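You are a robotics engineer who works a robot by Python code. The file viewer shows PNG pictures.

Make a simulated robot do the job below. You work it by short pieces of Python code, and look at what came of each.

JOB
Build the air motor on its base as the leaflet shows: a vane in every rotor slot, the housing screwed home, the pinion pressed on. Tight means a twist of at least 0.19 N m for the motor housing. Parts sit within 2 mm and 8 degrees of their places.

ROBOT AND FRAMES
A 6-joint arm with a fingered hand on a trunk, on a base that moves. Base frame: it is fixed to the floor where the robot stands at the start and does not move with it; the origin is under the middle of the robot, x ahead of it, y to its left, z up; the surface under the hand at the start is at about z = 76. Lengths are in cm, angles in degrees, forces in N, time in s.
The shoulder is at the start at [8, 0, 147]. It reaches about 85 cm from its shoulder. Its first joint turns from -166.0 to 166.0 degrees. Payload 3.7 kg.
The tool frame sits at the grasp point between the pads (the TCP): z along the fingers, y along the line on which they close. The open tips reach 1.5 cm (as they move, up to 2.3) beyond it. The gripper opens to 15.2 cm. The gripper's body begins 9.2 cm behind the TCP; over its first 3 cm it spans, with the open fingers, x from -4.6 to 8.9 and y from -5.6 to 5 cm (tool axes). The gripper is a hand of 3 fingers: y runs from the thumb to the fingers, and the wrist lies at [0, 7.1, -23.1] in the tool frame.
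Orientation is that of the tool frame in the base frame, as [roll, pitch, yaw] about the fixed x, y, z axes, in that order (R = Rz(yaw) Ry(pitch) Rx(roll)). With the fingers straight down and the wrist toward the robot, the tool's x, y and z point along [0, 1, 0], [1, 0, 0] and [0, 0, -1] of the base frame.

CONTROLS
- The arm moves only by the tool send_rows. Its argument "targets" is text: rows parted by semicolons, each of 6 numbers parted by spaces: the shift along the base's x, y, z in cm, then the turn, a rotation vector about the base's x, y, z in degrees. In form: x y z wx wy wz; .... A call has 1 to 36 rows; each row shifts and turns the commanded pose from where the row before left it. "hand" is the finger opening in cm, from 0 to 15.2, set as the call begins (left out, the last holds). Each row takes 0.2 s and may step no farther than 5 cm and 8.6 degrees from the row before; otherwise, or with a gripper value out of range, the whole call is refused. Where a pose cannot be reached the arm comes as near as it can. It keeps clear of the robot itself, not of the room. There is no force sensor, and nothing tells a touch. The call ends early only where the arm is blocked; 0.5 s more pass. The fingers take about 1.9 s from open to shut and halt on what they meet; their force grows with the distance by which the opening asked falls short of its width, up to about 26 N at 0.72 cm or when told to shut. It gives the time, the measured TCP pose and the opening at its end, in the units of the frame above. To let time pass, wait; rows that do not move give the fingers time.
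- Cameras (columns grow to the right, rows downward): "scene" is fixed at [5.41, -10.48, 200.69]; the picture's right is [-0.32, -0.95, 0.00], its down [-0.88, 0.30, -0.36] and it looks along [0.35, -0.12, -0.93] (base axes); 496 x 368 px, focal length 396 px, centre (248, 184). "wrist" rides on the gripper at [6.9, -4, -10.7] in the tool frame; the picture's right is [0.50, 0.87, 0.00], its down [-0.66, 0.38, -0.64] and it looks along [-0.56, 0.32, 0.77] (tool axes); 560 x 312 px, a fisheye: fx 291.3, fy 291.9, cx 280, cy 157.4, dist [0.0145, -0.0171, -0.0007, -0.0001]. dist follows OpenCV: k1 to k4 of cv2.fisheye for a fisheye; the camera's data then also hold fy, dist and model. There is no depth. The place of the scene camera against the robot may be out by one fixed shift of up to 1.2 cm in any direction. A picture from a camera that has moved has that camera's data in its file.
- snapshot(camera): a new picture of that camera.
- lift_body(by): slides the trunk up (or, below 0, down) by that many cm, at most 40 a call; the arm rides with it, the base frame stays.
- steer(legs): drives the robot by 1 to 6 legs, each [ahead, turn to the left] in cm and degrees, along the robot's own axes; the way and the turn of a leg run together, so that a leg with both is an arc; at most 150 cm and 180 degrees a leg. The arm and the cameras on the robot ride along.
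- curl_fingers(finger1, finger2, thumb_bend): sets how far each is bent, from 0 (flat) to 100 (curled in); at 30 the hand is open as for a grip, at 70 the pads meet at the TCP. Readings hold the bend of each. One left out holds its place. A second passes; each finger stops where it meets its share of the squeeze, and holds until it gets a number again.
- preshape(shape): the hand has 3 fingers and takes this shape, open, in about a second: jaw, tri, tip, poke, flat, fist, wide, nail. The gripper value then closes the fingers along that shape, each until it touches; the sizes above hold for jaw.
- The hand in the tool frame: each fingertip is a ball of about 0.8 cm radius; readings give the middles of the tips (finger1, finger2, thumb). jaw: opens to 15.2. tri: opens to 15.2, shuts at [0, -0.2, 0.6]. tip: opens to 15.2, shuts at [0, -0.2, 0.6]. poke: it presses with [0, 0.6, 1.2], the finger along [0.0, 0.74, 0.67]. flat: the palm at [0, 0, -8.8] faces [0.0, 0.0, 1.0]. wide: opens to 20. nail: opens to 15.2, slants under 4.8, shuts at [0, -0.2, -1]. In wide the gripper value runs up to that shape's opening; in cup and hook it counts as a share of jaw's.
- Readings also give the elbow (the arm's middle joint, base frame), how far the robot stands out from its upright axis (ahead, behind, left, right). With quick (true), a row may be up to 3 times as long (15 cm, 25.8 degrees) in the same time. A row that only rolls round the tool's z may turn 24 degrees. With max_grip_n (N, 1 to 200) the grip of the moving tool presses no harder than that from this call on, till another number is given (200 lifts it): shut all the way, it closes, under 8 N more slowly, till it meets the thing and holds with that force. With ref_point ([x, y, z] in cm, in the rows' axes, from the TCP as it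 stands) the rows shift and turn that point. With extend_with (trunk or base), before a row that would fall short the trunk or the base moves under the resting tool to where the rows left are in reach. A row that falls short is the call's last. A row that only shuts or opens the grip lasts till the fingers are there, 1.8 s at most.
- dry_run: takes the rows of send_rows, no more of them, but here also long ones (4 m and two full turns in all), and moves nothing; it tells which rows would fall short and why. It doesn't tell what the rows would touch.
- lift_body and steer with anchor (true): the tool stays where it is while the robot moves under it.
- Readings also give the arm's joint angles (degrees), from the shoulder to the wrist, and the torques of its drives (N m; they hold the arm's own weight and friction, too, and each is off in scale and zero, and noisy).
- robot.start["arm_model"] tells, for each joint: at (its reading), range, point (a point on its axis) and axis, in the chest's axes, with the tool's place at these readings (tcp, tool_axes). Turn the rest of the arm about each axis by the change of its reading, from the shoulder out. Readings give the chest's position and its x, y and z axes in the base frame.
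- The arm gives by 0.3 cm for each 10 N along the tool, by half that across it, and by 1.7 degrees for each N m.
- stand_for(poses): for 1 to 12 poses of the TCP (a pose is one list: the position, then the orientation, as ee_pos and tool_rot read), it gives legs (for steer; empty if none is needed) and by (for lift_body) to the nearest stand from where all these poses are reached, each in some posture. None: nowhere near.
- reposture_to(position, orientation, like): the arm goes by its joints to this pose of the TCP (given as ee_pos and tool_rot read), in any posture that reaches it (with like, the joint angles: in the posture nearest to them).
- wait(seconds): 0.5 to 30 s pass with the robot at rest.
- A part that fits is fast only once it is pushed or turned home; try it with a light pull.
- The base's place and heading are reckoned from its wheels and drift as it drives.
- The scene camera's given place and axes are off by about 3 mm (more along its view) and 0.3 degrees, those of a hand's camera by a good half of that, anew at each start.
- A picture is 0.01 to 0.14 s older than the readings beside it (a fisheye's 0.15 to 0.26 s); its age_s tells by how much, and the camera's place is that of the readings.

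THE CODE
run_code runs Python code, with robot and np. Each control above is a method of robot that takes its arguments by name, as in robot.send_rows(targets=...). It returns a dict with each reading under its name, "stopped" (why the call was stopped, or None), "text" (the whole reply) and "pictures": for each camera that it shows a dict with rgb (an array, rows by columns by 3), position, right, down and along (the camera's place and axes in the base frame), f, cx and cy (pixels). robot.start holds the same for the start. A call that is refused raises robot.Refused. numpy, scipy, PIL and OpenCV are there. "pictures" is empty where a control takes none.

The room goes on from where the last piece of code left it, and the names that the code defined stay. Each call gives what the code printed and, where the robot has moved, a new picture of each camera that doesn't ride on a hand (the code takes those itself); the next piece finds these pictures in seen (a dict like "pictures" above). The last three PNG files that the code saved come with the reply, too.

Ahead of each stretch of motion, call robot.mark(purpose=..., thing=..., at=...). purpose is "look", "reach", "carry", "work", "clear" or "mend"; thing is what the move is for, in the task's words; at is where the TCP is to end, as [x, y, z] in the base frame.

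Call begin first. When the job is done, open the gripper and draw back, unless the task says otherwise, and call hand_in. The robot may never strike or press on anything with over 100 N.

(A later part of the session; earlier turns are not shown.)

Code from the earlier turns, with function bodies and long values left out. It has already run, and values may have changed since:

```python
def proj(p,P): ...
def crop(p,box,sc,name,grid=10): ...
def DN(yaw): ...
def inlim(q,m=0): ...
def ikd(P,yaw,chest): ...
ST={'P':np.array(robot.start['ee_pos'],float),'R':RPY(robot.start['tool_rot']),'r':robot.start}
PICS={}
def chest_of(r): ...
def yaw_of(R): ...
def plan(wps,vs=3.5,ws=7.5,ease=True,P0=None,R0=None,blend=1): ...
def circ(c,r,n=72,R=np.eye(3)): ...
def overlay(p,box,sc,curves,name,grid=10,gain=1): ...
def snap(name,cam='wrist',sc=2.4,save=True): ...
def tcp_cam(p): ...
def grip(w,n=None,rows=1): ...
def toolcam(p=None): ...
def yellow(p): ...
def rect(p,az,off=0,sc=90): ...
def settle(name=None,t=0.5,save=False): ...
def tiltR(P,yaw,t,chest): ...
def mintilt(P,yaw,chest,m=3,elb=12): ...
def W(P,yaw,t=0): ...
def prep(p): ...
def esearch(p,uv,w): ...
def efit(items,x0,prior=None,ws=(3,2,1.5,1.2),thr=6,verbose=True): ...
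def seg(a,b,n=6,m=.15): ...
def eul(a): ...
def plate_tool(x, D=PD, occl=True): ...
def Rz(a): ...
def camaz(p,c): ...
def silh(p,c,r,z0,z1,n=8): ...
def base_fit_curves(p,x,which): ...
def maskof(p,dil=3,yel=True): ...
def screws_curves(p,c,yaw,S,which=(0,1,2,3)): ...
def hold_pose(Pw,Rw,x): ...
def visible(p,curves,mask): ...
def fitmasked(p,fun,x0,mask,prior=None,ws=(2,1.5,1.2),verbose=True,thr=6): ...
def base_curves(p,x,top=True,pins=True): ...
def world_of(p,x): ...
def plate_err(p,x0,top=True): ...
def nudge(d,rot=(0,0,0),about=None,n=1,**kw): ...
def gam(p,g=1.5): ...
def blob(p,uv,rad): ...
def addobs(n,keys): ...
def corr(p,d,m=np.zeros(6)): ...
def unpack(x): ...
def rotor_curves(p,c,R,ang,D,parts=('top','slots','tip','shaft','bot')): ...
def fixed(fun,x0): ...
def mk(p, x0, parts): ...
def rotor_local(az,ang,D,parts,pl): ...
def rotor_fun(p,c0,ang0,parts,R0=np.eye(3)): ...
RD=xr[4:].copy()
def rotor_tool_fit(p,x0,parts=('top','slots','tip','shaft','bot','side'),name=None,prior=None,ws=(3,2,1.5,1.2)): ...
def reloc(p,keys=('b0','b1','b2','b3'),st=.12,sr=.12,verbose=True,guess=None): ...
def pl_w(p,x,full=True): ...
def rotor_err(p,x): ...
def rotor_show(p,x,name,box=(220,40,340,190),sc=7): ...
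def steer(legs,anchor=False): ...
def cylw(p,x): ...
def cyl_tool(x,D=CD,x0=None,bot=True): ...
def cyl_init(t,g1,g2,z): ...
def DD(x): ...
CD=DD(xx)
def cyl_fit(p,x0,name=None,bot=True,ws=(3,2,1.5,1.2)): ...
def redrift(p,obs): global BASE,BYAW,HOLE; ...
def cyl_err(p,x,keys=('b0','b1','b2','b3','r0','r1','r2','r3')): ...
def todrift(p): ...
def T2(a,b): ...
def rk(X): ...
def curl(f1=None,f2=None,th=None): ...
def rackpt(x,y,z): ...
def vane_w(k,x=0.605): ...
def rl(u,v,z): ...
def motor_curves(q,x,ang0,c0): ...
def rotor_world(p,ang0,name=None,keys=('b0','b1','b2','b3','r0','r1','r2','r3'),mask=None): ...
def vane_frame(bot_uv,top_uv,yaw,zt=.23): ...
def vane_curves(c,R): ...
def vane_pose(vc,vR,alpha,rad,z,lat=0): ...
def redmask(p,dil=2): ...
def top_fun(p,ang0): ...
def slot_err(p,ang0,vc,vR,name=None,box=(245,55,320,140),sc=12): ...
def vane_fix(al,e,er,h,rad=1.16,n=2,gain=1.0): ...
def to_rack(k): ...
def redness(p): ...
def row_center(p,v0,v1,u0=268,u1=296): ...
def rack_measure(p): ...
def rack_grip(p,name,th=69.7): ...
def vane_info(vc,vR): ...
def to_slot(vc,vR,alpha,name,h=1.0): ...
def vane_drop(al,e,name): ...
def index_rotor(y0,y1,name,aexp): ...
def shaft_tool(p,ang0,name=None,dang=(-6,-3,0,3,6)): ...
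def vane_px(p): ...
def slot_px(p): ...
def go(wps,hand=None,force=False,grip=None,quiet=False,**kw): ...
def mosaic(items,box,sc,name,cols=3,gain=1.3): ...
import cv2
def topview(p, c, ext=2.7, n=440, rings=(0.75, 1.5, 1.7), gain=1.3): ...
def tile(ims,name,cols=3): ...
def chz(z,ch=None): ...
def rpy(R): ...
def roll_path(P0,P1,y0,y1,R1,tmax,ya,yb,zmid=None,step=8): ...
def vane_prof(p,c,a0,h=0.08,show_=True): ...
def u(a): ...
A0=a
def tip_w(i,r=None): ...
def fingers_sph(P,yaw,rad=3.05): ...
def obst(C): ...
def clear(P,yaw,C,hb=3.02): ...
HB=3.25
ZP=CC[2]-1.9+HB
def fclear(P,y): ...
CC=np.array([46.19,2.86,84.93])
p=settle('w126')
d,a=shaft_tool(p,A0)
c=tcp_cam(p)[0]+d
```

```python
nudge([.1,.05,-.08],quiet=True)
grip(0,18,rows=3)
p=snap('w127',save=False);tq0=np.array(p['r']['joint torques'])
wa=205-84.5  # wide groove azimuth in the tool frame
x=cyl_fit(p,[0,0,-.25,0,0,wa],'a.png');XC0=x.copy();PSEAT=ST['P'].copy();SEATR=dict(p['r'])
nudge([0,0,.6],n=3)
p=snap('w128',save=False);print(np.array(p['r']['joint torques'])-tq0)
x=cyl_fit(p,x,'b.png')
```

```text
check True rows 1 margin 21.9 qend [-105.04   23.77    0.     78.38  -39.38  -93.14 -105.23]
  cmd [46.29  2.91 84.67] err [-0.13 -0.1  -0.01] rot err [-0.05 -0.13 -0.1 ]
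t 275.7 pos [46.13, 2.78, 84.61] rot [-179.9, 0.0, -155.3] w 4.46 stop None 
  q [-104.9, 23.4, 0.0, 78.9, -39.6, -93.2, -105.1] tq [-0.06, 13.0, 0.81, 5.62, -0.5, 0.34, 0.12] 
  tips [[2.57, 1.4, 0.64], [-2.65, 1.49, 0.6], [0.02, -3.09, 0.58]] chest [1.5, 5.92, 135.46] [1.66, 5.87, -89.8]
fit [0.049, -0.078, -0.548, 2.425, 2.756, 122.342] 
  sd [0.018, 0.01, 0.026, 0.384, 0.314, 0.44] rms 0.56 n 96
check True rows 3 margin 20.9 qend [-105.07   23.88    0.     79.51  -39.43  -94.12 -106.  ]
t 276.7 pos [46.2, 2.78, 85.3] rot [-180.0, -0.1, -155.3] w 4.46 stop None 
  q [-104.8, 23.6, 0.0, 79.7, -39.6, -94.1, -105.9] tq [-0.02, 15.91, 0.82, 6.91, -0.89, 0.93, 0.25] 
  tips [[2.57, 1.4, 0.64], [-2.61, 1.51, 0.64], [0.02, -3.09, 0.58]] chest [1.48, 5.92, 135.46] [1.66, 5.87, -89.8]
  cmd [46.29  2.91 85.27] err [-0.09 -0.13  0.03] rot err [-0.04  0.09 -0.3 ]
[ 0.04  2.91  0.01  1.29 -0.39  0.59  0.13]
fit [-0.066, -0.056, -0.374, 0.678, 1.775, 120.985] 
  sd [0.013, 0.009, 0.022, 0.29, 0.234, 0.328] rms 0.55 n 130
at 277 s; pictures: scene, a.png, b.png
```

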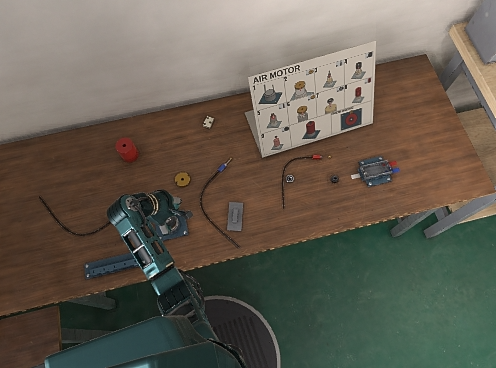

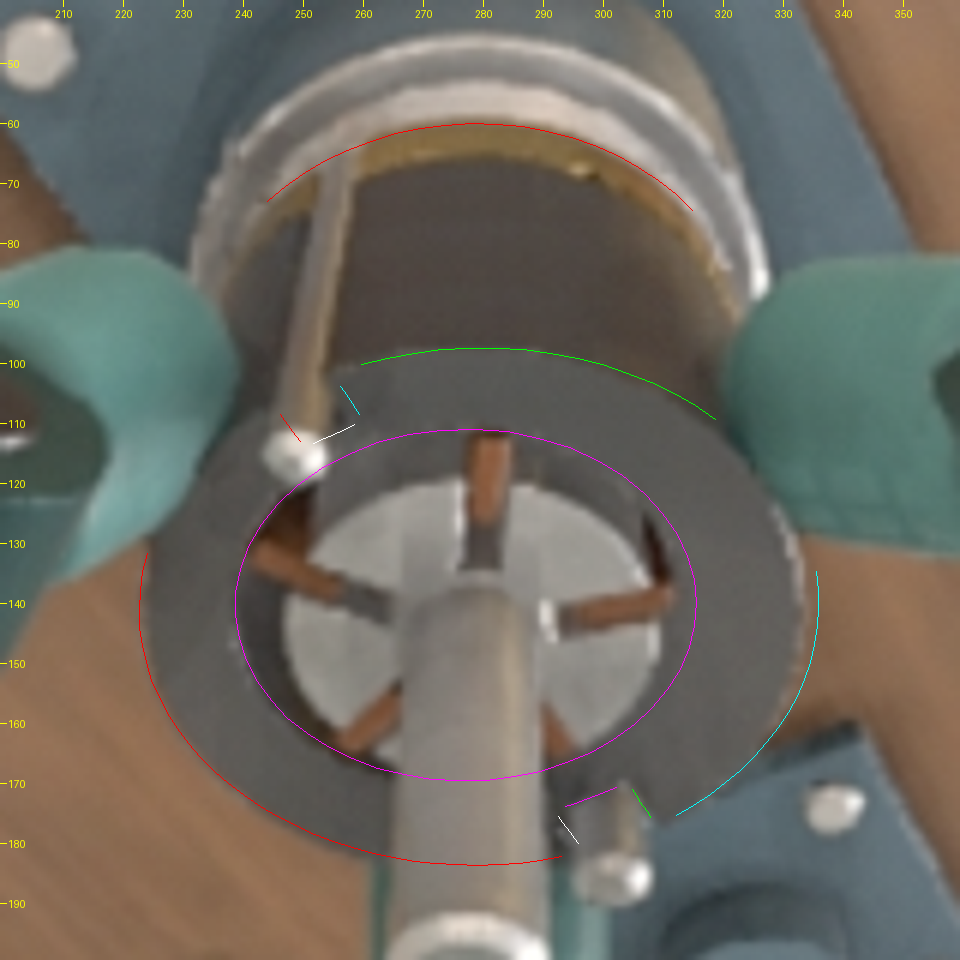

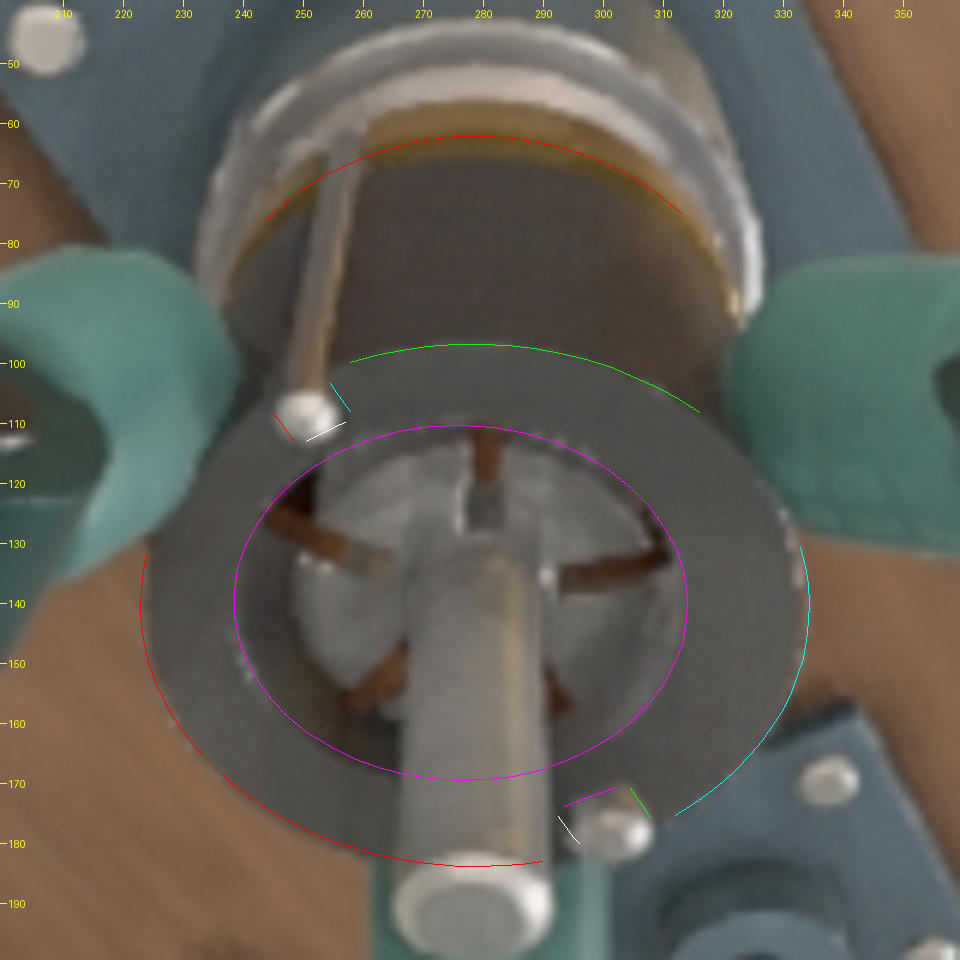

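```python
robot.mark(purpose='mend',thing='cylinder',at=[51.0,3.5,86.2])
go([((46.26,2.93,89.3),205),((46.26,2.93,92.2),205)],vs=1.1)
p=snap('w129',save=False);x=cyl_fit(p,[0.1,0,-.3,0,0,121],'a.png');XC=x.copy()
```

```text
check True rows 8 margin 10.4 qend [-105.1    26.53    0.     90.48  -40.89 -104.57 -114.87]
t 278.7 pos [46.27, 2.8, 92.4] rot [-180.0, 0.1, -155.3] w 4.45 stop None 
  q [-104.9, 26.3, 0.0, 91.0, -41.1, -104.7, -115.0] tq [0.3, 14.12, 0.71, 4.98, -0.65, 0.33, 0.05] 
  tips [[2.57, 1.4, 0.64], [-2.72, 1.48, 0.63], [0.02, -3.09, 0.58]] chest [1.53, 5.93, 135.46] [1.66, 5.87, -89.8]
  cmd [46.26  2.93 92.2 ] err [ 0.01 -0.13  0.2 ] rot err [ 0.04 -0.09 -0.3 ]
fit [-0.141, 0.005, -0.26, 0.495, -1.174, 118.715] 
  sd [0.012, 0.006, 0.015, 0.298, 0.221, 0.22] rms 0.43 n 126
at 279 s; pictures: scene, a.png
```

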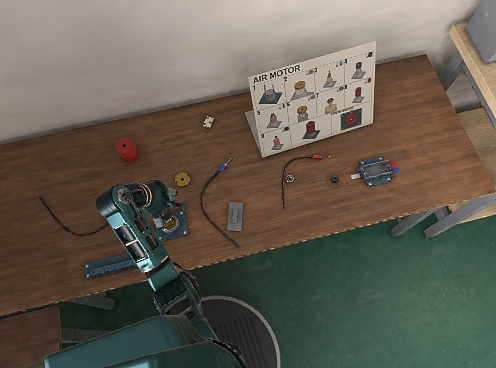

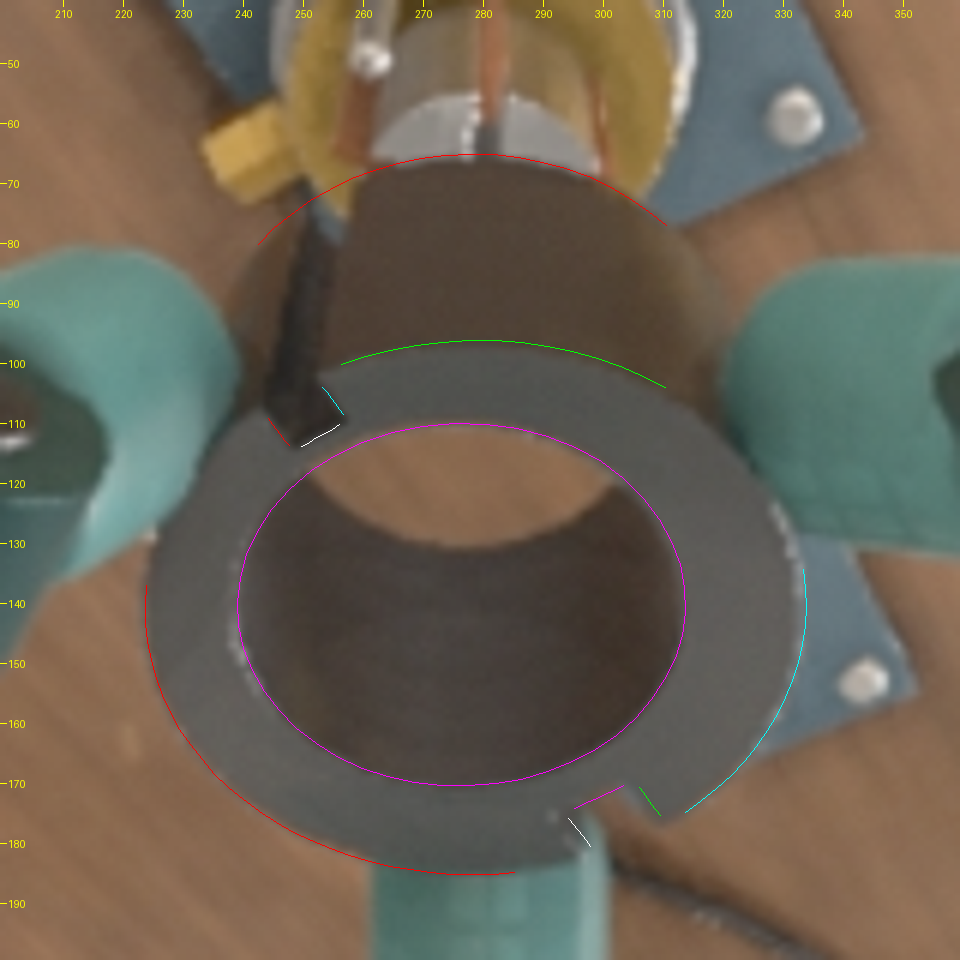

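```python
def cyl_bot(x): 
    Ro=eul([x[3],x[4],0]);return np.array(x[:3])+Ro@[0,0,CD['H']],Ro
def cyl_pose(Pb,yaw,x):
    b,Ro=cyl_bot(x);R=DN(yaw)@Ro.T;return np.array(Pb)-R@b,R
def side_pose(be,dist,yaw,dz=-1.9): return cyl_pose(CC+dist*u(be)+[0,0,dz],yaw,XC)
def path_clear(wps,**kw):
    poses=plan(wps,**{**kw,'vs':.3,'ws':2});m={}
    for P,R in poses:
        b,_=cyl_bot(XC);Pc=P+R@b;c=clear(np.r_[Pc[:2],P[2]],yaw_of(R),CC,3.21)
        for k,v in c.items(): m[k]=np.minimum(m.get(k,(9,9)),v)
    print({k:v.tolist() for k,v in m.items()})
def cylmask(p,x,dil=2):
    b,Ro=cyl_bot(x);t=toolcam(p)
    uv=np.vstack([proj(t,circ(x[:3],2.51,R=Ro)),proj(t,circ(b,2.51,R=Ro))])
    m=np.zeros(p['rgb'].shape[:2],np.uint8);cv2.fillConvexPoly(m,cv2.convexHull(np.round(uv).astype(np.int32)),1)
    return cv2.dilate(m,np.ones((2*dil+1,2*dil+1),np.uint8))>0
def rotor_beside(p,name=None,ang0=-130.5):
    P,R=tcp_cam(p);m=maskof(p,2,False)|cylmask(p,XC);best=None
    base=P+(CC-ST['P'])
    for dxy in ((0,0),(0,-.15),(0,.15),(.15,0),(-.15,0)):
        c0=base+[dxy[0],dxy[1],0];f=rotor_fun(p,c0,ang0,('top','slots','tip','shaft'))
        g=lambda x,f=f:f(np.array(x[:3]),np.eye(3),x[3],RD)
        x,gg=fitmasked(p,g,[*c0,ang0],m,prior=[.3,.3,.1,3],ws=(2.5,2,1.5,1),thr=5,verbose=False)
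        sc=sum(esearch(p,proj(p,c),.6)[2].clip(0,40).sum() for c in gg(x))
        if best is None or sc>best[0]: best=(sc,x,gg)
    sc,x,gg=best;b,Ro=cyl_bot(XC);Pb=P+R@b;dv=Pb-x[:3]
    print('rotor cmd',x[:3]-P+ST['P'],'ang %.1f'%x[3],'cyl dist %.2f az %.1f dz %.2f'%(np.hypot(*dv[:2]),np.degrees(np.arctan2(dv[1],dv[0]))%360,dv[2]))
    if name:
        uv=proj(p,x[None,:3])[0].astype(int);overlay(p,(uv[0]-60,max(uv[1]-70,0),uv[0]+60,max(uv[1]-70,0)+140),7,gg(x),name,gain=1.3)
    return dv,x
wps=[side_pose(10,2.5,235,4.2),side_pose(8,4.7,262,2.5),side_pose(8,4.6,262)]
path_clear(wps)
robot.mark(purpose='mend',thing='vane',at=wps[-1][0].tolist())
go(wps,vs=1.6,quiet=True)
p=settle('w130');dv,xr=rotor_beside(p,'a.png')
```

```text
{'shaft': [1.71, 0.33], 'rotor': [1.05, 0.68], 'thick': [2.25, 1.8], 'thin': [1.44, 2.91]}
check True rows 12 margin 7.8 qend [ -98.97   23.52    0.     82.34  -12.61  -68.33 -162.59]
  cmd [50.73  3.36 86.24] err [-0.08 -0.07  0.06] rot err [-0.02  0.01 -0.51]
t 282.2 pos [50.68, 3.29, 86.29] rot [179.5, -1.2, -98.5] w 4.47 stop None 
  q [-98.8, 23.3, 0.0, 82.7, -12.8, -68.5, -162.3] tq [0.19, 14.33, 0.69, 6.24, -0.24, 0.77, 0.04] 
  tips [[2.57, 1.4, 0.64], [-2.72, 1.48, 0.63], [0.02, -3.09, 0.58]] chest [1.54, 5.93, 135.46] [1.66, 5.87, -89.8]
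  tcp by cam [50.58  3.34 86.25]
rotor cmd [46.28  2.86 84.92] ang -131.7 cyl dist 4.52 az 8.2 dz -1.89
at 282 s; pictures: scene, a.png
```

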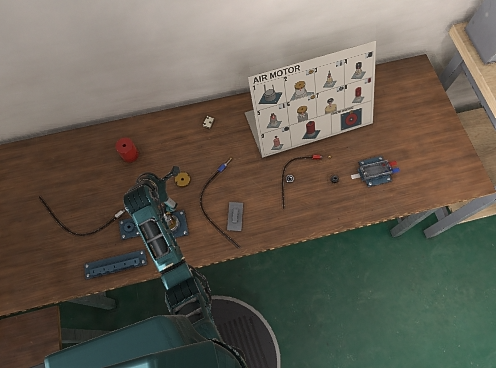

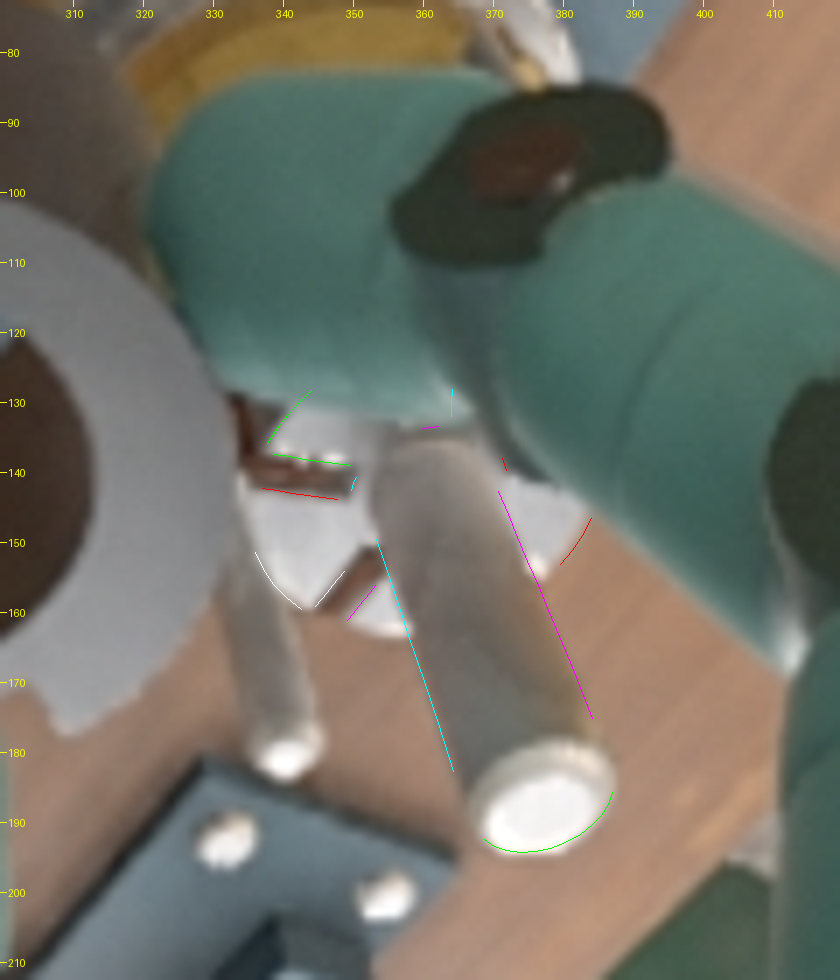

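```python
def press_in(dv,name,over=.06):
    n=np.r_[dv[:2],0];L=np.linalg.norm(n);nudge(-n/L*(L-3.92+over),n=3,quiet=True)
    p=settle(name);return (p,)+rotor_beside(p,'a.png',xr[3])
p,dv,xr=press_in(dv,'w131',.08)
```

```text
check True rows 3 margin 9.2 qend [ -98.99   22.31    0.     84.31  -12.55  -69.09 -162.75]
  cmd [50.06  3.26 86.24] err [-0.07 -0.12 -0.  ] rot err [-0.02  0.01 -0.41]
t 283.8 pos [50.0, 3.13, 86.25] rot [179.5, -1.2, -98.5] w 4.47 stop None 
  q [-98.8, 22.2, 0.0, 84.5, -12.7, -69.1, -162.4] tq [0.34, 13.86, 0.9, 6.27, -0.26, 0.76, 0.07] 
  tips [[2.57, 1.4, 0.64], [-2.61, 1.46, 0.63], [0.02, -3.09, 0.58]] chest [1.54, 5.93, 135.46] [1.66, 5.87, -89.8]
  tcp by cam [49.85  3.04 86.24]
rotor cmd [46.18  2.84 84.98] ang -130.6 cyl dist 3.94 az 8.3 dz -1.95
at 284 s; pictures: scene, a.png
```

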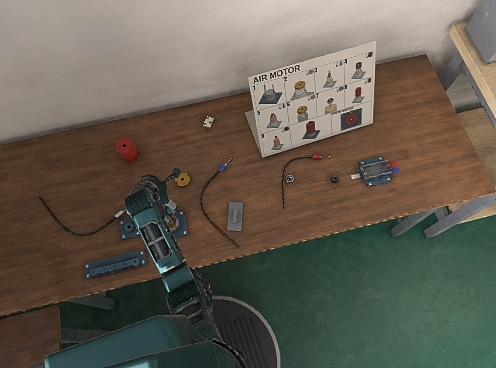

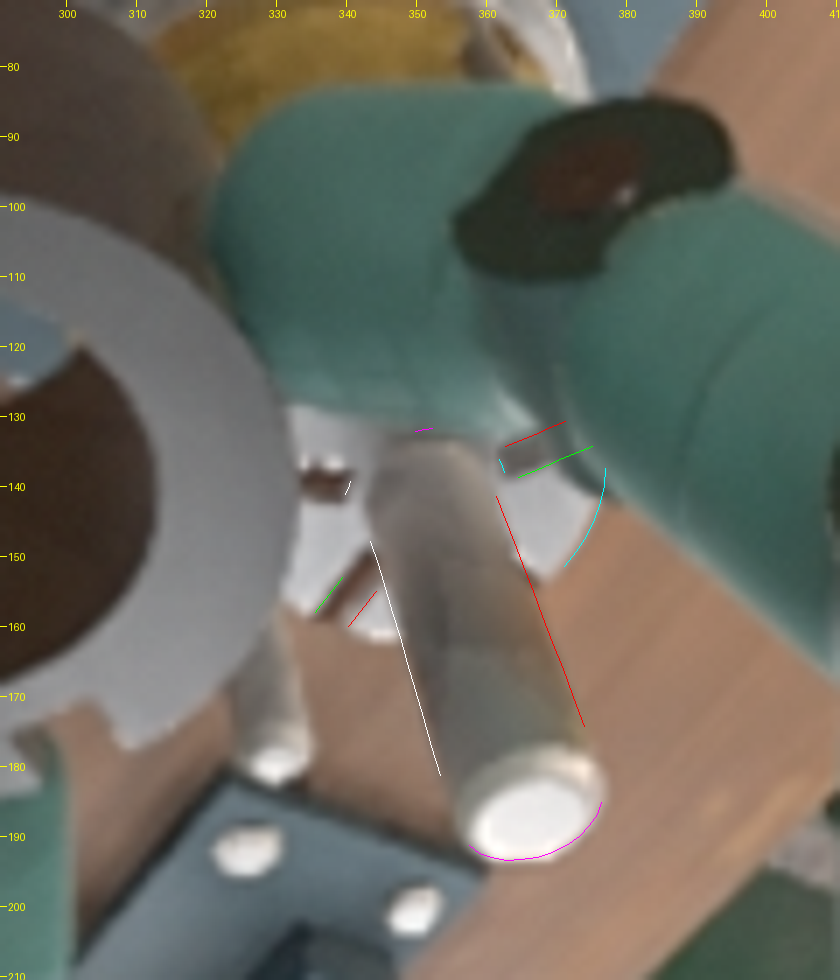

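```python
wps=[side_pose(5,4.8,260),side_pose(345,5.3,250),side_pose(325,5.3,239),side_pose(311,4.9,234)]
path_clear(wps)
robot.mark(purpose='mend',thing='vane',at=wps[-1][0].tolist())
go(wps,vs=1.4,quiet=True)
p=settle('w132');dv,xr=rotor_beside(p,'a.png')
```

```text
{'shaft': [1.43, 1.05], 'rotor': [0.72, 0.14], 'thick': [1.74, 1.35], 'thin': [0.93, 0.99]}
check True rows 6 margin 10.7 qend [ -97.22   23.26    0.     82.77  -27.39  -77.27 -137.84]
  cmd [49.32 -0.96 86.24] err [-0.04 -0.09 -0.08] rot err [ 0.18  0.12 -0.11]
t 286.1 pos [49.3, -1.03, 86.17] rot [179.3, -1.2, -126.0] w 4.49 stop None 
  q [-96.9, 23.1, 0.0, 83.0, -27.1, -77.3, -138.1] tq [0.25, 14.17, 0.74, 6.14, -0.51, 0.62, 0.06] 
  tips [[2.57, 1.4, 0.64], [-2.64, 1.47, 0.56], [0.02, -3.09, 0.58]] chest [1.53, 5.93, 135.46] [1.66, 5.87, -89.8]
  tcp by cam [49.11 -0.93 86.28]
rotor cmd [46.3   2.86 84.96] ang -130.4 cyl dist 4.82 az 309.9 dz -1.93
at 286 s; pictures: scene, a.png
```

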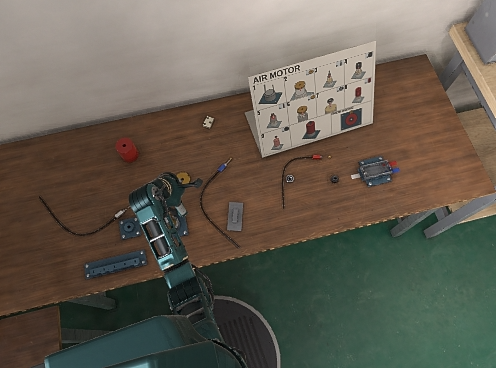

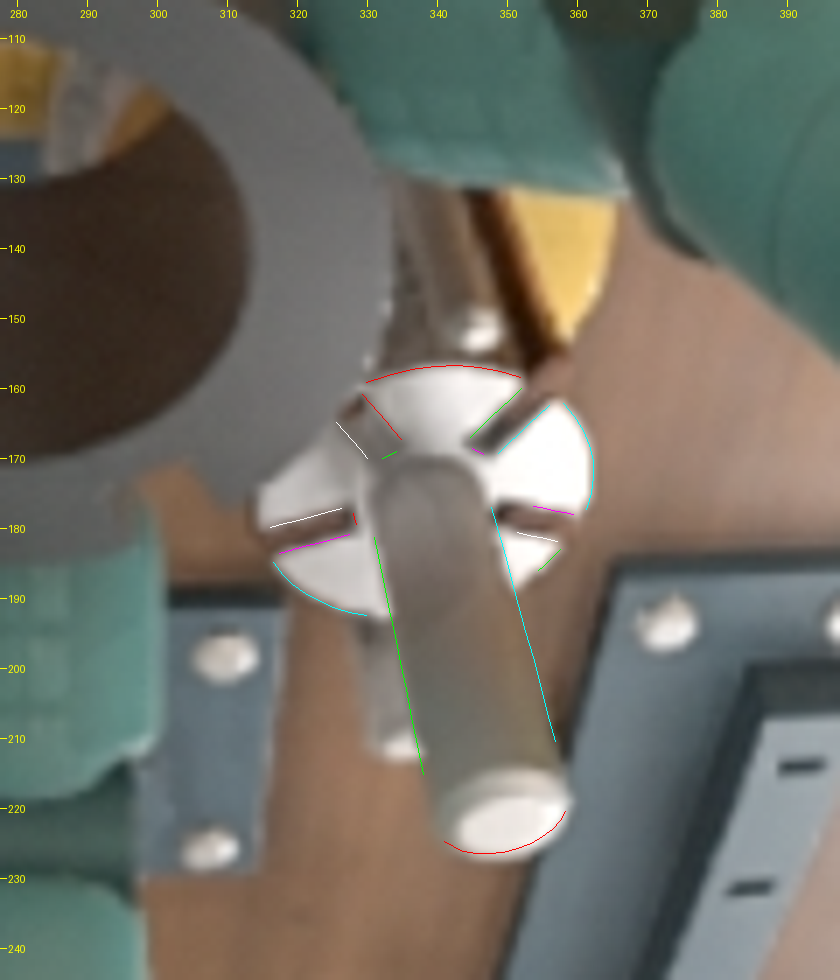

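```python
def press_to(dv,be,name,over=.05,n=4):
    nudge((3.92-over)*u(be)-np.r_[dv[:2],0],n=n,quiet=True)
    p=settle(name);return (p,)+rotor_beside(p,'a.png',xr[3])
p,dv,xr=press_to(dv,311.5,'w133')
```

```text
check True rows 4 margin 34.4 qend [ -98.39   22.55    0.     83.93  -27.88  -78.18 -137.04]
  cmd [48.79 -0.16 86.24] err [-0.07 -0.07  0.04] rot err [0.04 0.1  0.19]
t 287.9 pos [48.73, -0.23, 86.27] rot [179.3, -1.2, -125.8] w 4.48 stop None 
  q [-98.1, 22.4, 0.0, 84.2, -27.6, -78.2, -137.4] tq [0.18, 13.41, 0.79, 6.06, -0.43, 0.54, 0.08] 
  tips [[2.57, 1.4, 0.64], [-2.56, 1.54, 0.59], [0.02, -3.09, 0.58]] chest [1.54, 5.92, 135.46] [1.66, 5.87, -89.8]
  tcp by cam [48.49 -0.24 86.32]
rotor cmd [46.26  2.91 84.9 ] ang -129.9 cyl dist 3.94 az 311.6 dz -1.87
at 288 s; pictures: scene, a.png
```

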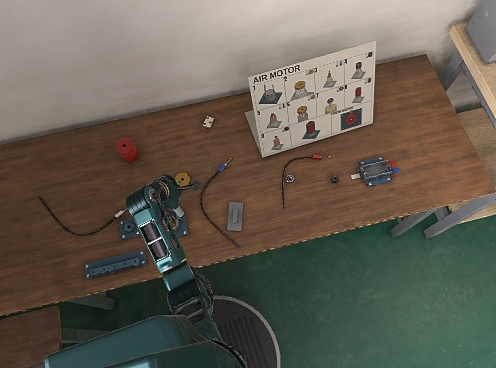

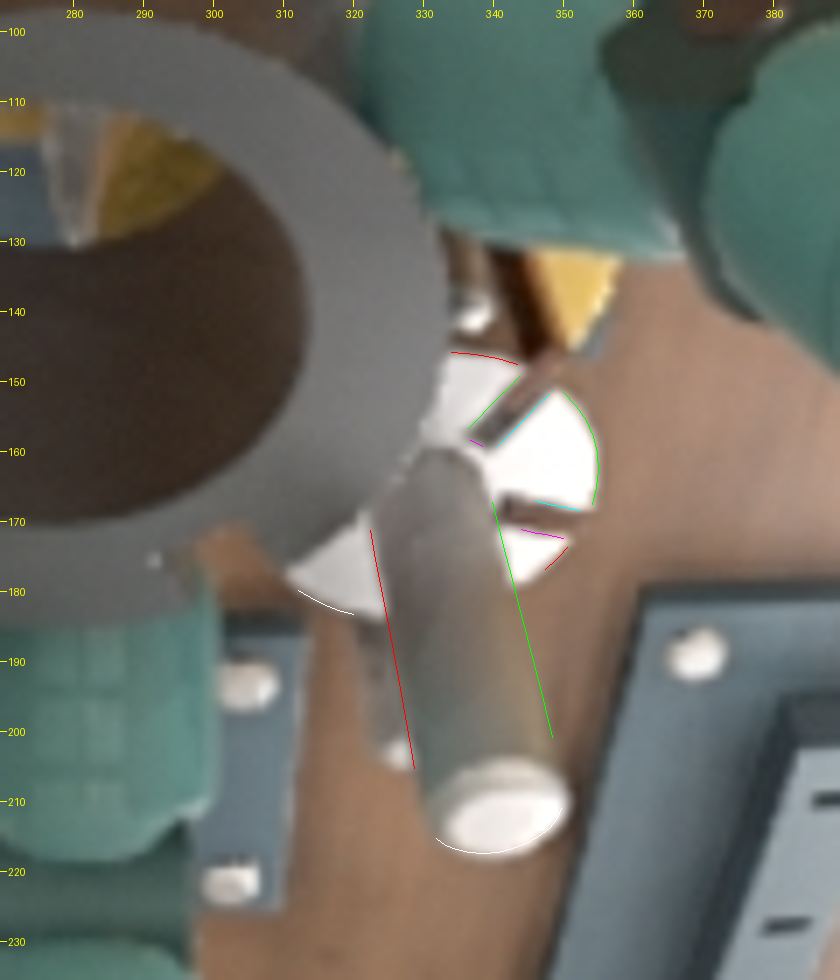

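```python
wps=[side_pose(309,5.0,234,-1.7),side_pose(290,6.5,234,-.2),side_pose(265,6.9,234,0.1),side_pose(240,6.5,234,-.2),side_pose(220,5.3,234,-1.6),side_pose(219,4.9,234)]
path_clear(wps)
robot.mark(purpose='mend',thing='vane',at=wps[-1][0].tolist())
go(wps,vs=1.6,quiet=True)
p=settle('w134');dv,xr=rotor_beside(p,'a.png')
```

```text
{'shaft': [1.07, 1.08], 'rotor': [0.94, 0.17], 'thick': [2.11, 2.99], 'thin': [0.86, 0.35]}
check True rows 10 margin 27.4 qend [ -99.66   11.78    0.    100.29  -28.05  -83.68 -138.62]
  cmd [42.3  -0.34 86.24] err [ 0.12 -0.07  0.01] rot err [0.1  0.18 0.19]
t 291.0 pos [42.37, -0.43, 86.27] rot [179.3, -1.2, -125.8] w 4.48 stop None 
  q [-99.1, 11.8, 0.0, 100.3, -27.7, -83.6, -139.1] tq [0.4, 10.33, 0.79, 6.08, -0.52, 0.62, 0.06] 
  tips [[2.57, 1.4, 0.64], [-2.74, 1.53, 0.6], [0.02, -3.09, 0.58]] chest [1.53, 5.93, 135.46] [1.66, 5.87, -89.8]
  tcp by cam [42.27 -0.5  86.36]
rotor cmd [46.18  2.83 85.  ] ang -130.5 cyl dist 4.88 az 218.7 dz -1.97
at 291 s; pictures: scene, a.png
```

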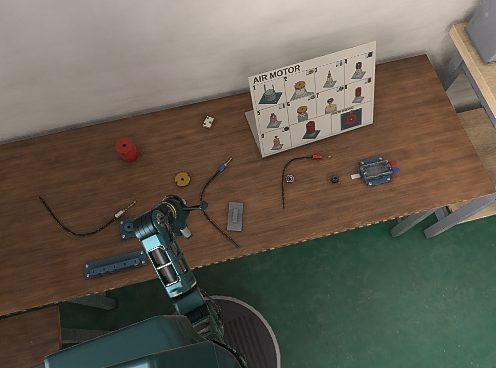

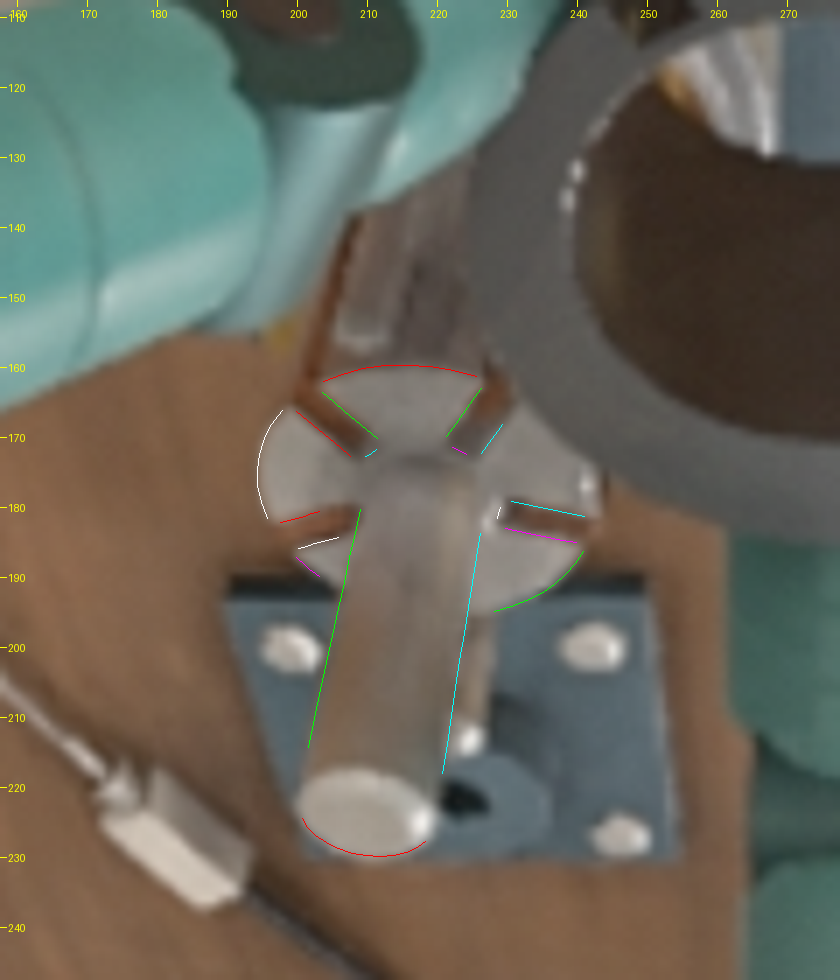

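```python
print('    ',' '.join('%3.0f'%(100*t) for t in np.arange(0.5,2.05,.05)));vane_prof(p,xr[:3],xr[3],h=.05)
tile([topview(p,xr[:3],n=700,rings=(.62,1.41,1.6))],'b.png',1)
p,dv,xr=press_to(dv,218.5,'w135',over=.07)
```

```text
50  55  60  65  70  75  80  85  90  95 100 105 110 115 120 125 130 135 140 145 150 155 160 165 170 175 180 185 190 195 200
 230  12  12  13  14  15  15  15  17  20  25  31  36  41  42  44  44  42  38  31  24  17  12   9   7   6   6   6   6   6   6   5
 302  11  11  11  15  19  26  31  34  37  39  42  46  48  51  51  53  53  55  55  55  52  50  50  51  53  54  54  53  51  47  43
  14  15  16  19  24  32  39  45  50  54  56  56  55  55  56  58  58  58  57  56  53  50  47  46  46  46  45  45  44  44  43  43
  86  21  21  22  23  24  24  25  25  25  25  25  25  25  24  24  23  22  21  21  20  20  20  20  19  19  20  20  20  20  21  21
 158  14  13  13  14  16  22  27  33  36  38  39  39  39  40  40  40  40  43  45  48  48  48  48  48  48  49  48  48  48  49  50
check True rows 4 margin 31.4 qend [-100.44   13.26    0.     98.19  -28.45  -83.47 -137.68]
  cmd [43.1   0.32 86.24] err [-0.07 -0.16  0.08] rot err [0.1  0.18 0.19]
t 292.8 pos [43.03, 0.16, 86.32] rot [179.3, -1.2, -125.8] w 4.48 stop None 
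  q [-100.0, 13.1, 0.0, 98.4, -28.1, -83.4, -138.2] tq [0.44, 10.78, 0.79, 5.97, -0.52, 0.6, 0.07] 
  tips [[2.57, 1.4, 0.64], [-2.74, 1.53, 0.6], [0.02, -3.09, 0.58]] chest [1.53, 5.93, 135.46] [1.66, 5.87, -89.8]
  tcp by cam [42.94  0.25 86.33]
rotor cmd [46.26  2.86 84.99] ang -130.5 cyl dist 3.92 az 218.2 dz -1.96
at 293 s; pictures: scene, b.png, a.png
```

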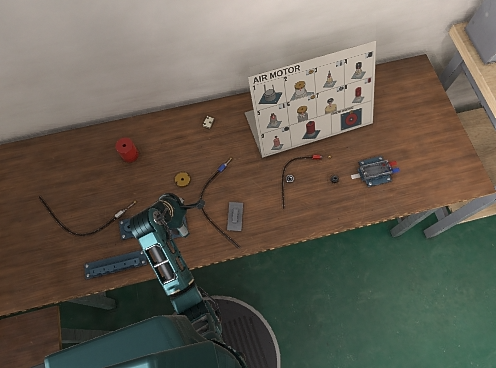

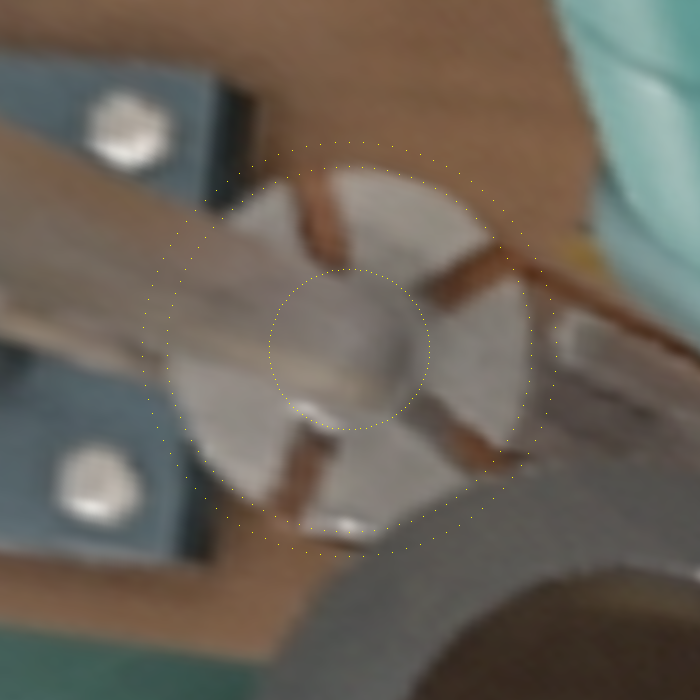

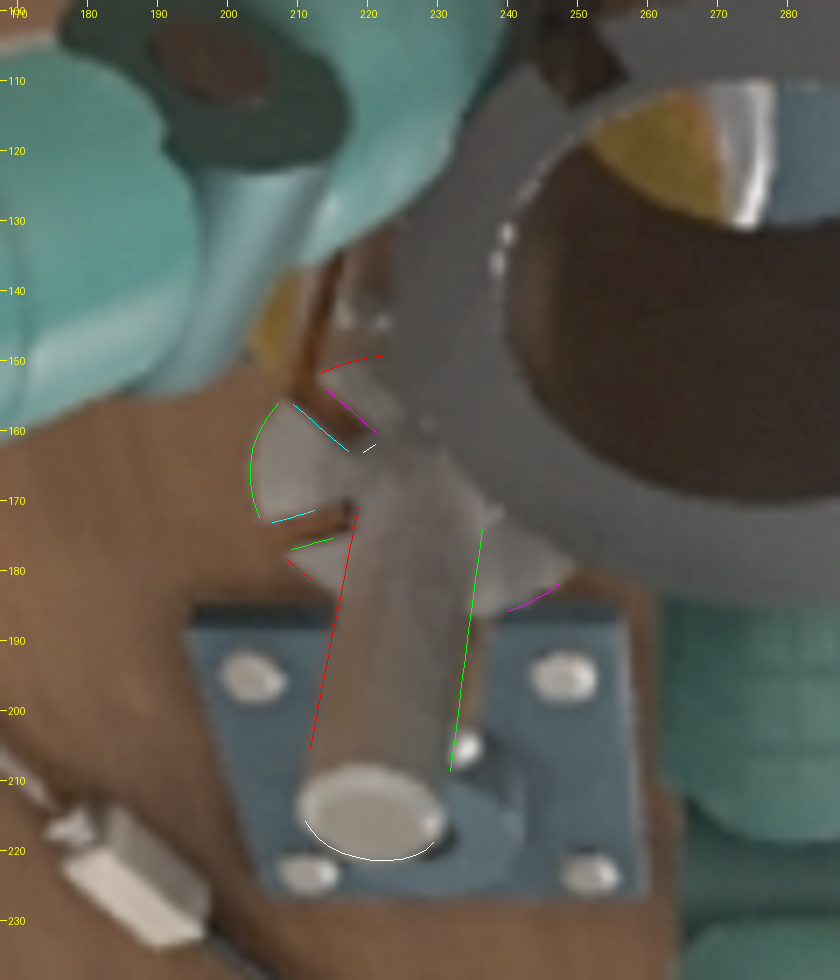

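```python
wps=[side_pose(218.5,4.8,234,-1.6),side_pose(218.5,4.9,228,1.5),side_pose(218.5,4.0,220,4.1),side_pose(218.5,0,204.0,4.2),side_pose(218.5,0,204.0,2.2)]
path_clear(wps[:4])
robot.mark(purpose='carry',thing='cylinder',at=[46.2,2.9,84.7])
go(wps,vs=1.6,quiet=True)
p=settle('w136');XC=cyl_fit(p,XC,'a.png');cyl_err(p,XC)
print('reference (on the pins):');cyl_err(PICS['w128'],cyl_fit(PICS['w128'],XC,bot=False));cyl_err(PICS['w127'],cyl_fit(PICS['w127'],XC,bot=False))
crop(gam(p,1.4),(230,20,330,100),10,'b.png',grid=5)
```

```text
{'shaft': [1.45, 0.73], 'rotor': [0.75, 0.08], 'thick': [1.93, 2.94], 'thin': [0.93, 0.19]}
check True rows 10 margin 9.2 qend [-104.86   26.15    0.     87.03  -40.38 -103.14 -112.49]
  cmd [46.06  2.8  90.34] err [-0.08  0.02  0.12] rot err [ 0.01  0.47 -0.02]
t 295.8 pos [45.98, 2.81, 90.48] rot [179.3, -1.6, -156.0] w 4.51 stop None 
  q [-104.6, 26.3, 0.0, 87.0, -40.4, -103.4, -112.8] tq [0.25, 13.57, 0.8, 5.7, -0.66, 0.31, 0.05] 
  tips [[2.57, 1.4, 0.64], [-2.65, 1.55, 0.56], [0.02, -3.09, 0.58]] chest [1.52, 5.93, 135.46] [1.66, 5.87, -89.8]
  tcp by cam [46.    2.77 90.55]
fit [-0.196, 0.011, -0.209, -0.605, -0.513, 119.187] 
  sd [0.007, 0.005, 0.012, 0.192, 0.141, 0.148] rms 0.38 n 144
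reloc ['b1', 'b2', 'r0', 'r2'] [-0.15 -0.01 -0.07 -0.    0.06  0.08] res px [ 0.03 -0.22 -0.74  0.51  0.08  0.03  0.3  -0.15]
top [-0.08  0.02 90.68] bottom [-0.17  0.06 87.21] rot [0.66 1.35 0.31]
reference (on the pins):
fit [-0.18, 0.008, -0.224, -0.323, -0.481, 120.522] 
  sd [0.016, 0.01, 0.024, 0.32, 0.308, 0.359] rms 0.44 n 121
reloc ['b1', 'r2', 'r3'] [-0.01  0.02 -0.14 -0.06  0.02  0.03] res px [ 0.    0.02 -0.01 -0.4   0.01  0.18]
top [ 0.09  0.04 85.38] bottom [ 0.1   0.06 81.9 ] rot [ 0.31 -0.27 -0.28]
fit [-0.229, 0.013, -0.197, -0.526, -0.472, 119.133] 
  sd [0.022, 0.012, 0.033, 0.363, 0.384, 0.274] rms 0.45 n 104
reloc ['b1', 'r3'] [-0.18 -0.08 -0.1  -0.03  0.04 -0.02] res px [ 0.03 -0.04 -0.02 -0.  ]
top [ 0.12  0.07 84.77] bottom [ 0.15  0.1  81.3 ] rot [ 0.47 -0.37  1.22]
at 296 s; pictures: scene, a.png, b.png
```

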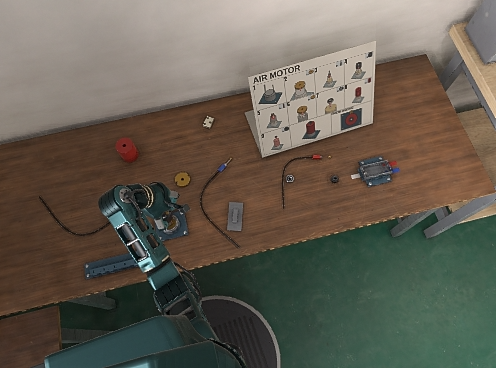

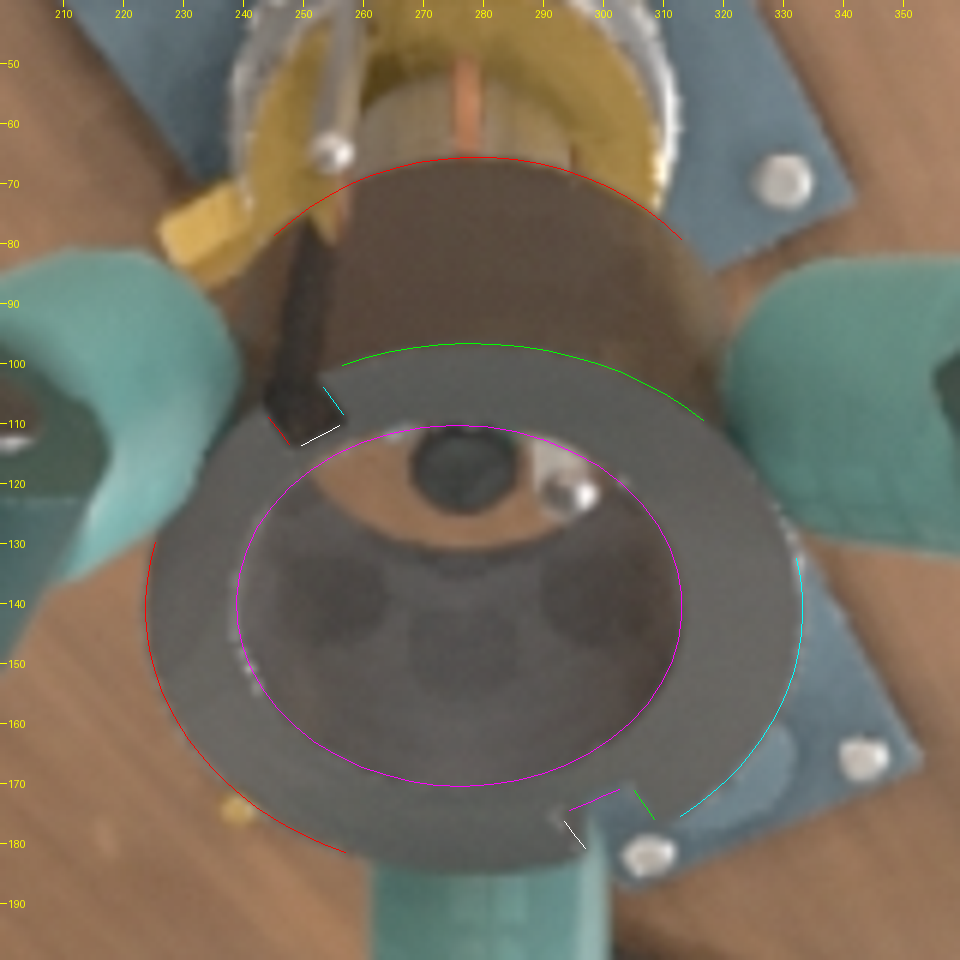

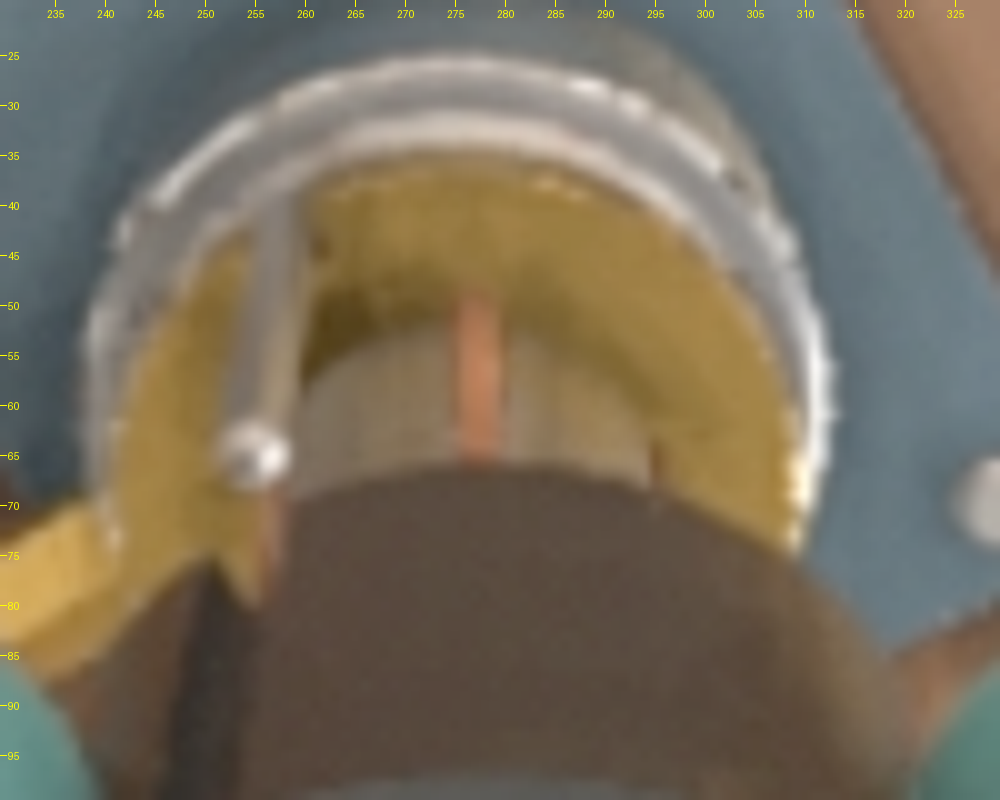

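```python
mosaic(['w129','w136'],(250,28,305,75),14,'a.png',cols=2,gain=1.2)
for k in ('w129','w136'):
    q=PICS[k];rgb=q['rgb'].astype(float)
    uc=281 if k=='w129' else 277
    print(k)
    for v in range(32 if k=='w129' else 44,70):
        print(v,rgb[v,uc-1:uc+2].mean(0).round(),rgb[v,uc-6:uc-3].mean(0).round(),rgb[v,uc+4:uc+7].mean(0).round())
```

```text
w129
32 [105.  77.  30.] [104.  76.  30.] [110.  81.  34.]
33 [105.  77.  32.] [98. 72. 28.] [105.  76.  31.]
34 [107.  78.  34.] [93. 68. 27.] [102.  74.  30.]
35 [104.  75.  34.] [88. 65. 25.] [98. 71. 29.]
36 [98. 65. 30.] [81. 59. 21.] [96. 70. 29.]
37 [92. 57. 26.] [75. 54. 18.] [93. 68. 27.]
38 [97. 59. 32.] [70. 50. 17.] [90. 66. 26.]
39 [104.  65.  38.] [65. 47. 18.] [89. 64. 26.]
40 [107.  66.  39.] [62. 45. 20.] [85. 61. 25.]
41 [111.  68.  42.] [72. 55. 32.] [85. 62. 29.]
42 [115.  70.  44.] [78. 61. 39.] [90. 66. 35.]
43 [118.  72.  45.] [85. 67. 45.] [99. 74. 44.]
44 [120.  73.  45.] [89. 69. 46.] [105.  79.  48.]
45 [122.  75.  47.] [90. 70. 46.] [107.  80.  49.]
46 [122.  74.  46.] [90. 71. 45.] [108.  82.  49.]
47 [123.  74.  47.] [91. 71. 46.] [108.  81.  48.]
48 [123.  74.  46.] [92. 73. 48.] [107.  79.  47.]
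49 [123.  74.  46.] [91. 72. 48.] [107.  78.  47.]
50 [126.  75.  47.] [92. 72. 49.] [106.  77.  47.]
51 [127.  76.  48.] [91. 71. 49.] [104.  77.  48.]
52 [124.  74.  47.] [91. 72. 48.] [103.  76.  48.]
53 [121.  72.  46.] [90. 71. 49.] [100.  75.  48.]
54 [121.  74.  48.] [88. 71. 50.] [98. 74. 49.]
55 [121.  76.  52.] [106.  92.  76.] [107.  87.  66.]
56 [123.  80.  58.] [143. 132. 122.] [134. 118. 103.]
57 [111.  71.  51.] [139. 132. 124.] [140. 129. 119.]
58 [111.  74.  56.] [134. 128. 121.] [133. 125. 118.]
59 [106.  76.  61.] [131. 125. 118.] [129. 124. 117.]
60 [88. 68. 58.] [127. 121. 114.] [127. 122. 116.]
61 [70. 59. 53.] [131. 126. 119.] [125. 119. 114.]
62 [63. 58. 53.] [139. 134. 128.] [121. 117. 111.]
63 [60. 56. 53.] [133. 128. 122.] [120. 117. 111.]
64 [60. 56. 51.] [123. 118. 113.] [123. 118. 112.]
65 [59. 53. 47.] [119. 112. 107.] [121. 115. 109.]
66 [53. 45. 38.] [81. 72. 66.] [84. 76. 69.]
67 [51. 40. 32.] [52. 42. 34.] [54. 44. 37.]
68 [52. 40. 31.] [50. 39. 31.] [50. 39. 30.]
69 [54. 41. 32.] [53. 41. 32.] [52. 40. 31.]
w136
44 [119.  87.  36.] [119.  88.  37.] [127.  94.  41.]
45 [118.  88.  37.] [112.  83.  34.] [121.  90.  39.]
46 [118.  87.  38.] [102.  75.  29.] [114.  84.  35.]
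47 [116.  84.  38.] [95. 70. 27.] [108.  80.  33.]
48 [115.  80.  38.] [89. 65. 25.] [104.  77.  32.]
49 [114.  74.  38.] [86. 63. 26.] [100.  74.  30.]
50 [123.  76.  44.] [79. 57. 23.] [96. 70. 29.]
51 [131.  80.  48.] [73. 53. 22.] [92. 67. 29.]
52 [139.  84.  51.] [77. 58. 30.] [91. 67. 31.]
53 [146.  88.  54.] [85. 66. 41.] [96. 72. 38.]
54 [151.  91.  57.] [94. 73. 49.] [104.  79.  47.]
55 [156.  95.  60.] [102.  80.  54.] [111.  85.  53.]
56 [161.  98.  62.] [105.  82.  54.] [113.  87.  52.]
57 [162.  98.  62.] [106.  83.  54.] [116.  89.  54.]
58 [160.  96.  61.] [107.  83.  55.] [117.  90.  57.]
59 [156.  94.  58.] [107.  84.  57.] [119.  93.  62.]
60 [152.  91.  58.] [107.  84.  58.] [119.  94.  65.]
61 [147.  88.  55.] [108.  86.  61.] [121.  96.  68.]
62 [145.  87.  55.] [107.  86.  60.] [121.  96.  68.]
63 [145.  89.  58.] [104.  82.  57.] [120.  95.  68.]
64 [140.  87.  59.] [104.  82.  58.] [118.  94.  68.]
65 [114.  71.  48.] [102.  82.  60.] [112.  90.  66.]
66 [82. 53. 35.] [83. 64. 47.] [85. 65. 47.]
67 [63. 44. 31.] [64. 49. 36.] [63. 47. 33.]
68 [61. 46. 35.] [59. 46. 35.] [60. 46. 35.]
69 [60. 47. 36.] [60. 46. 37.] [60. 47. 36.]
at 296 s; pictures: a.png
```

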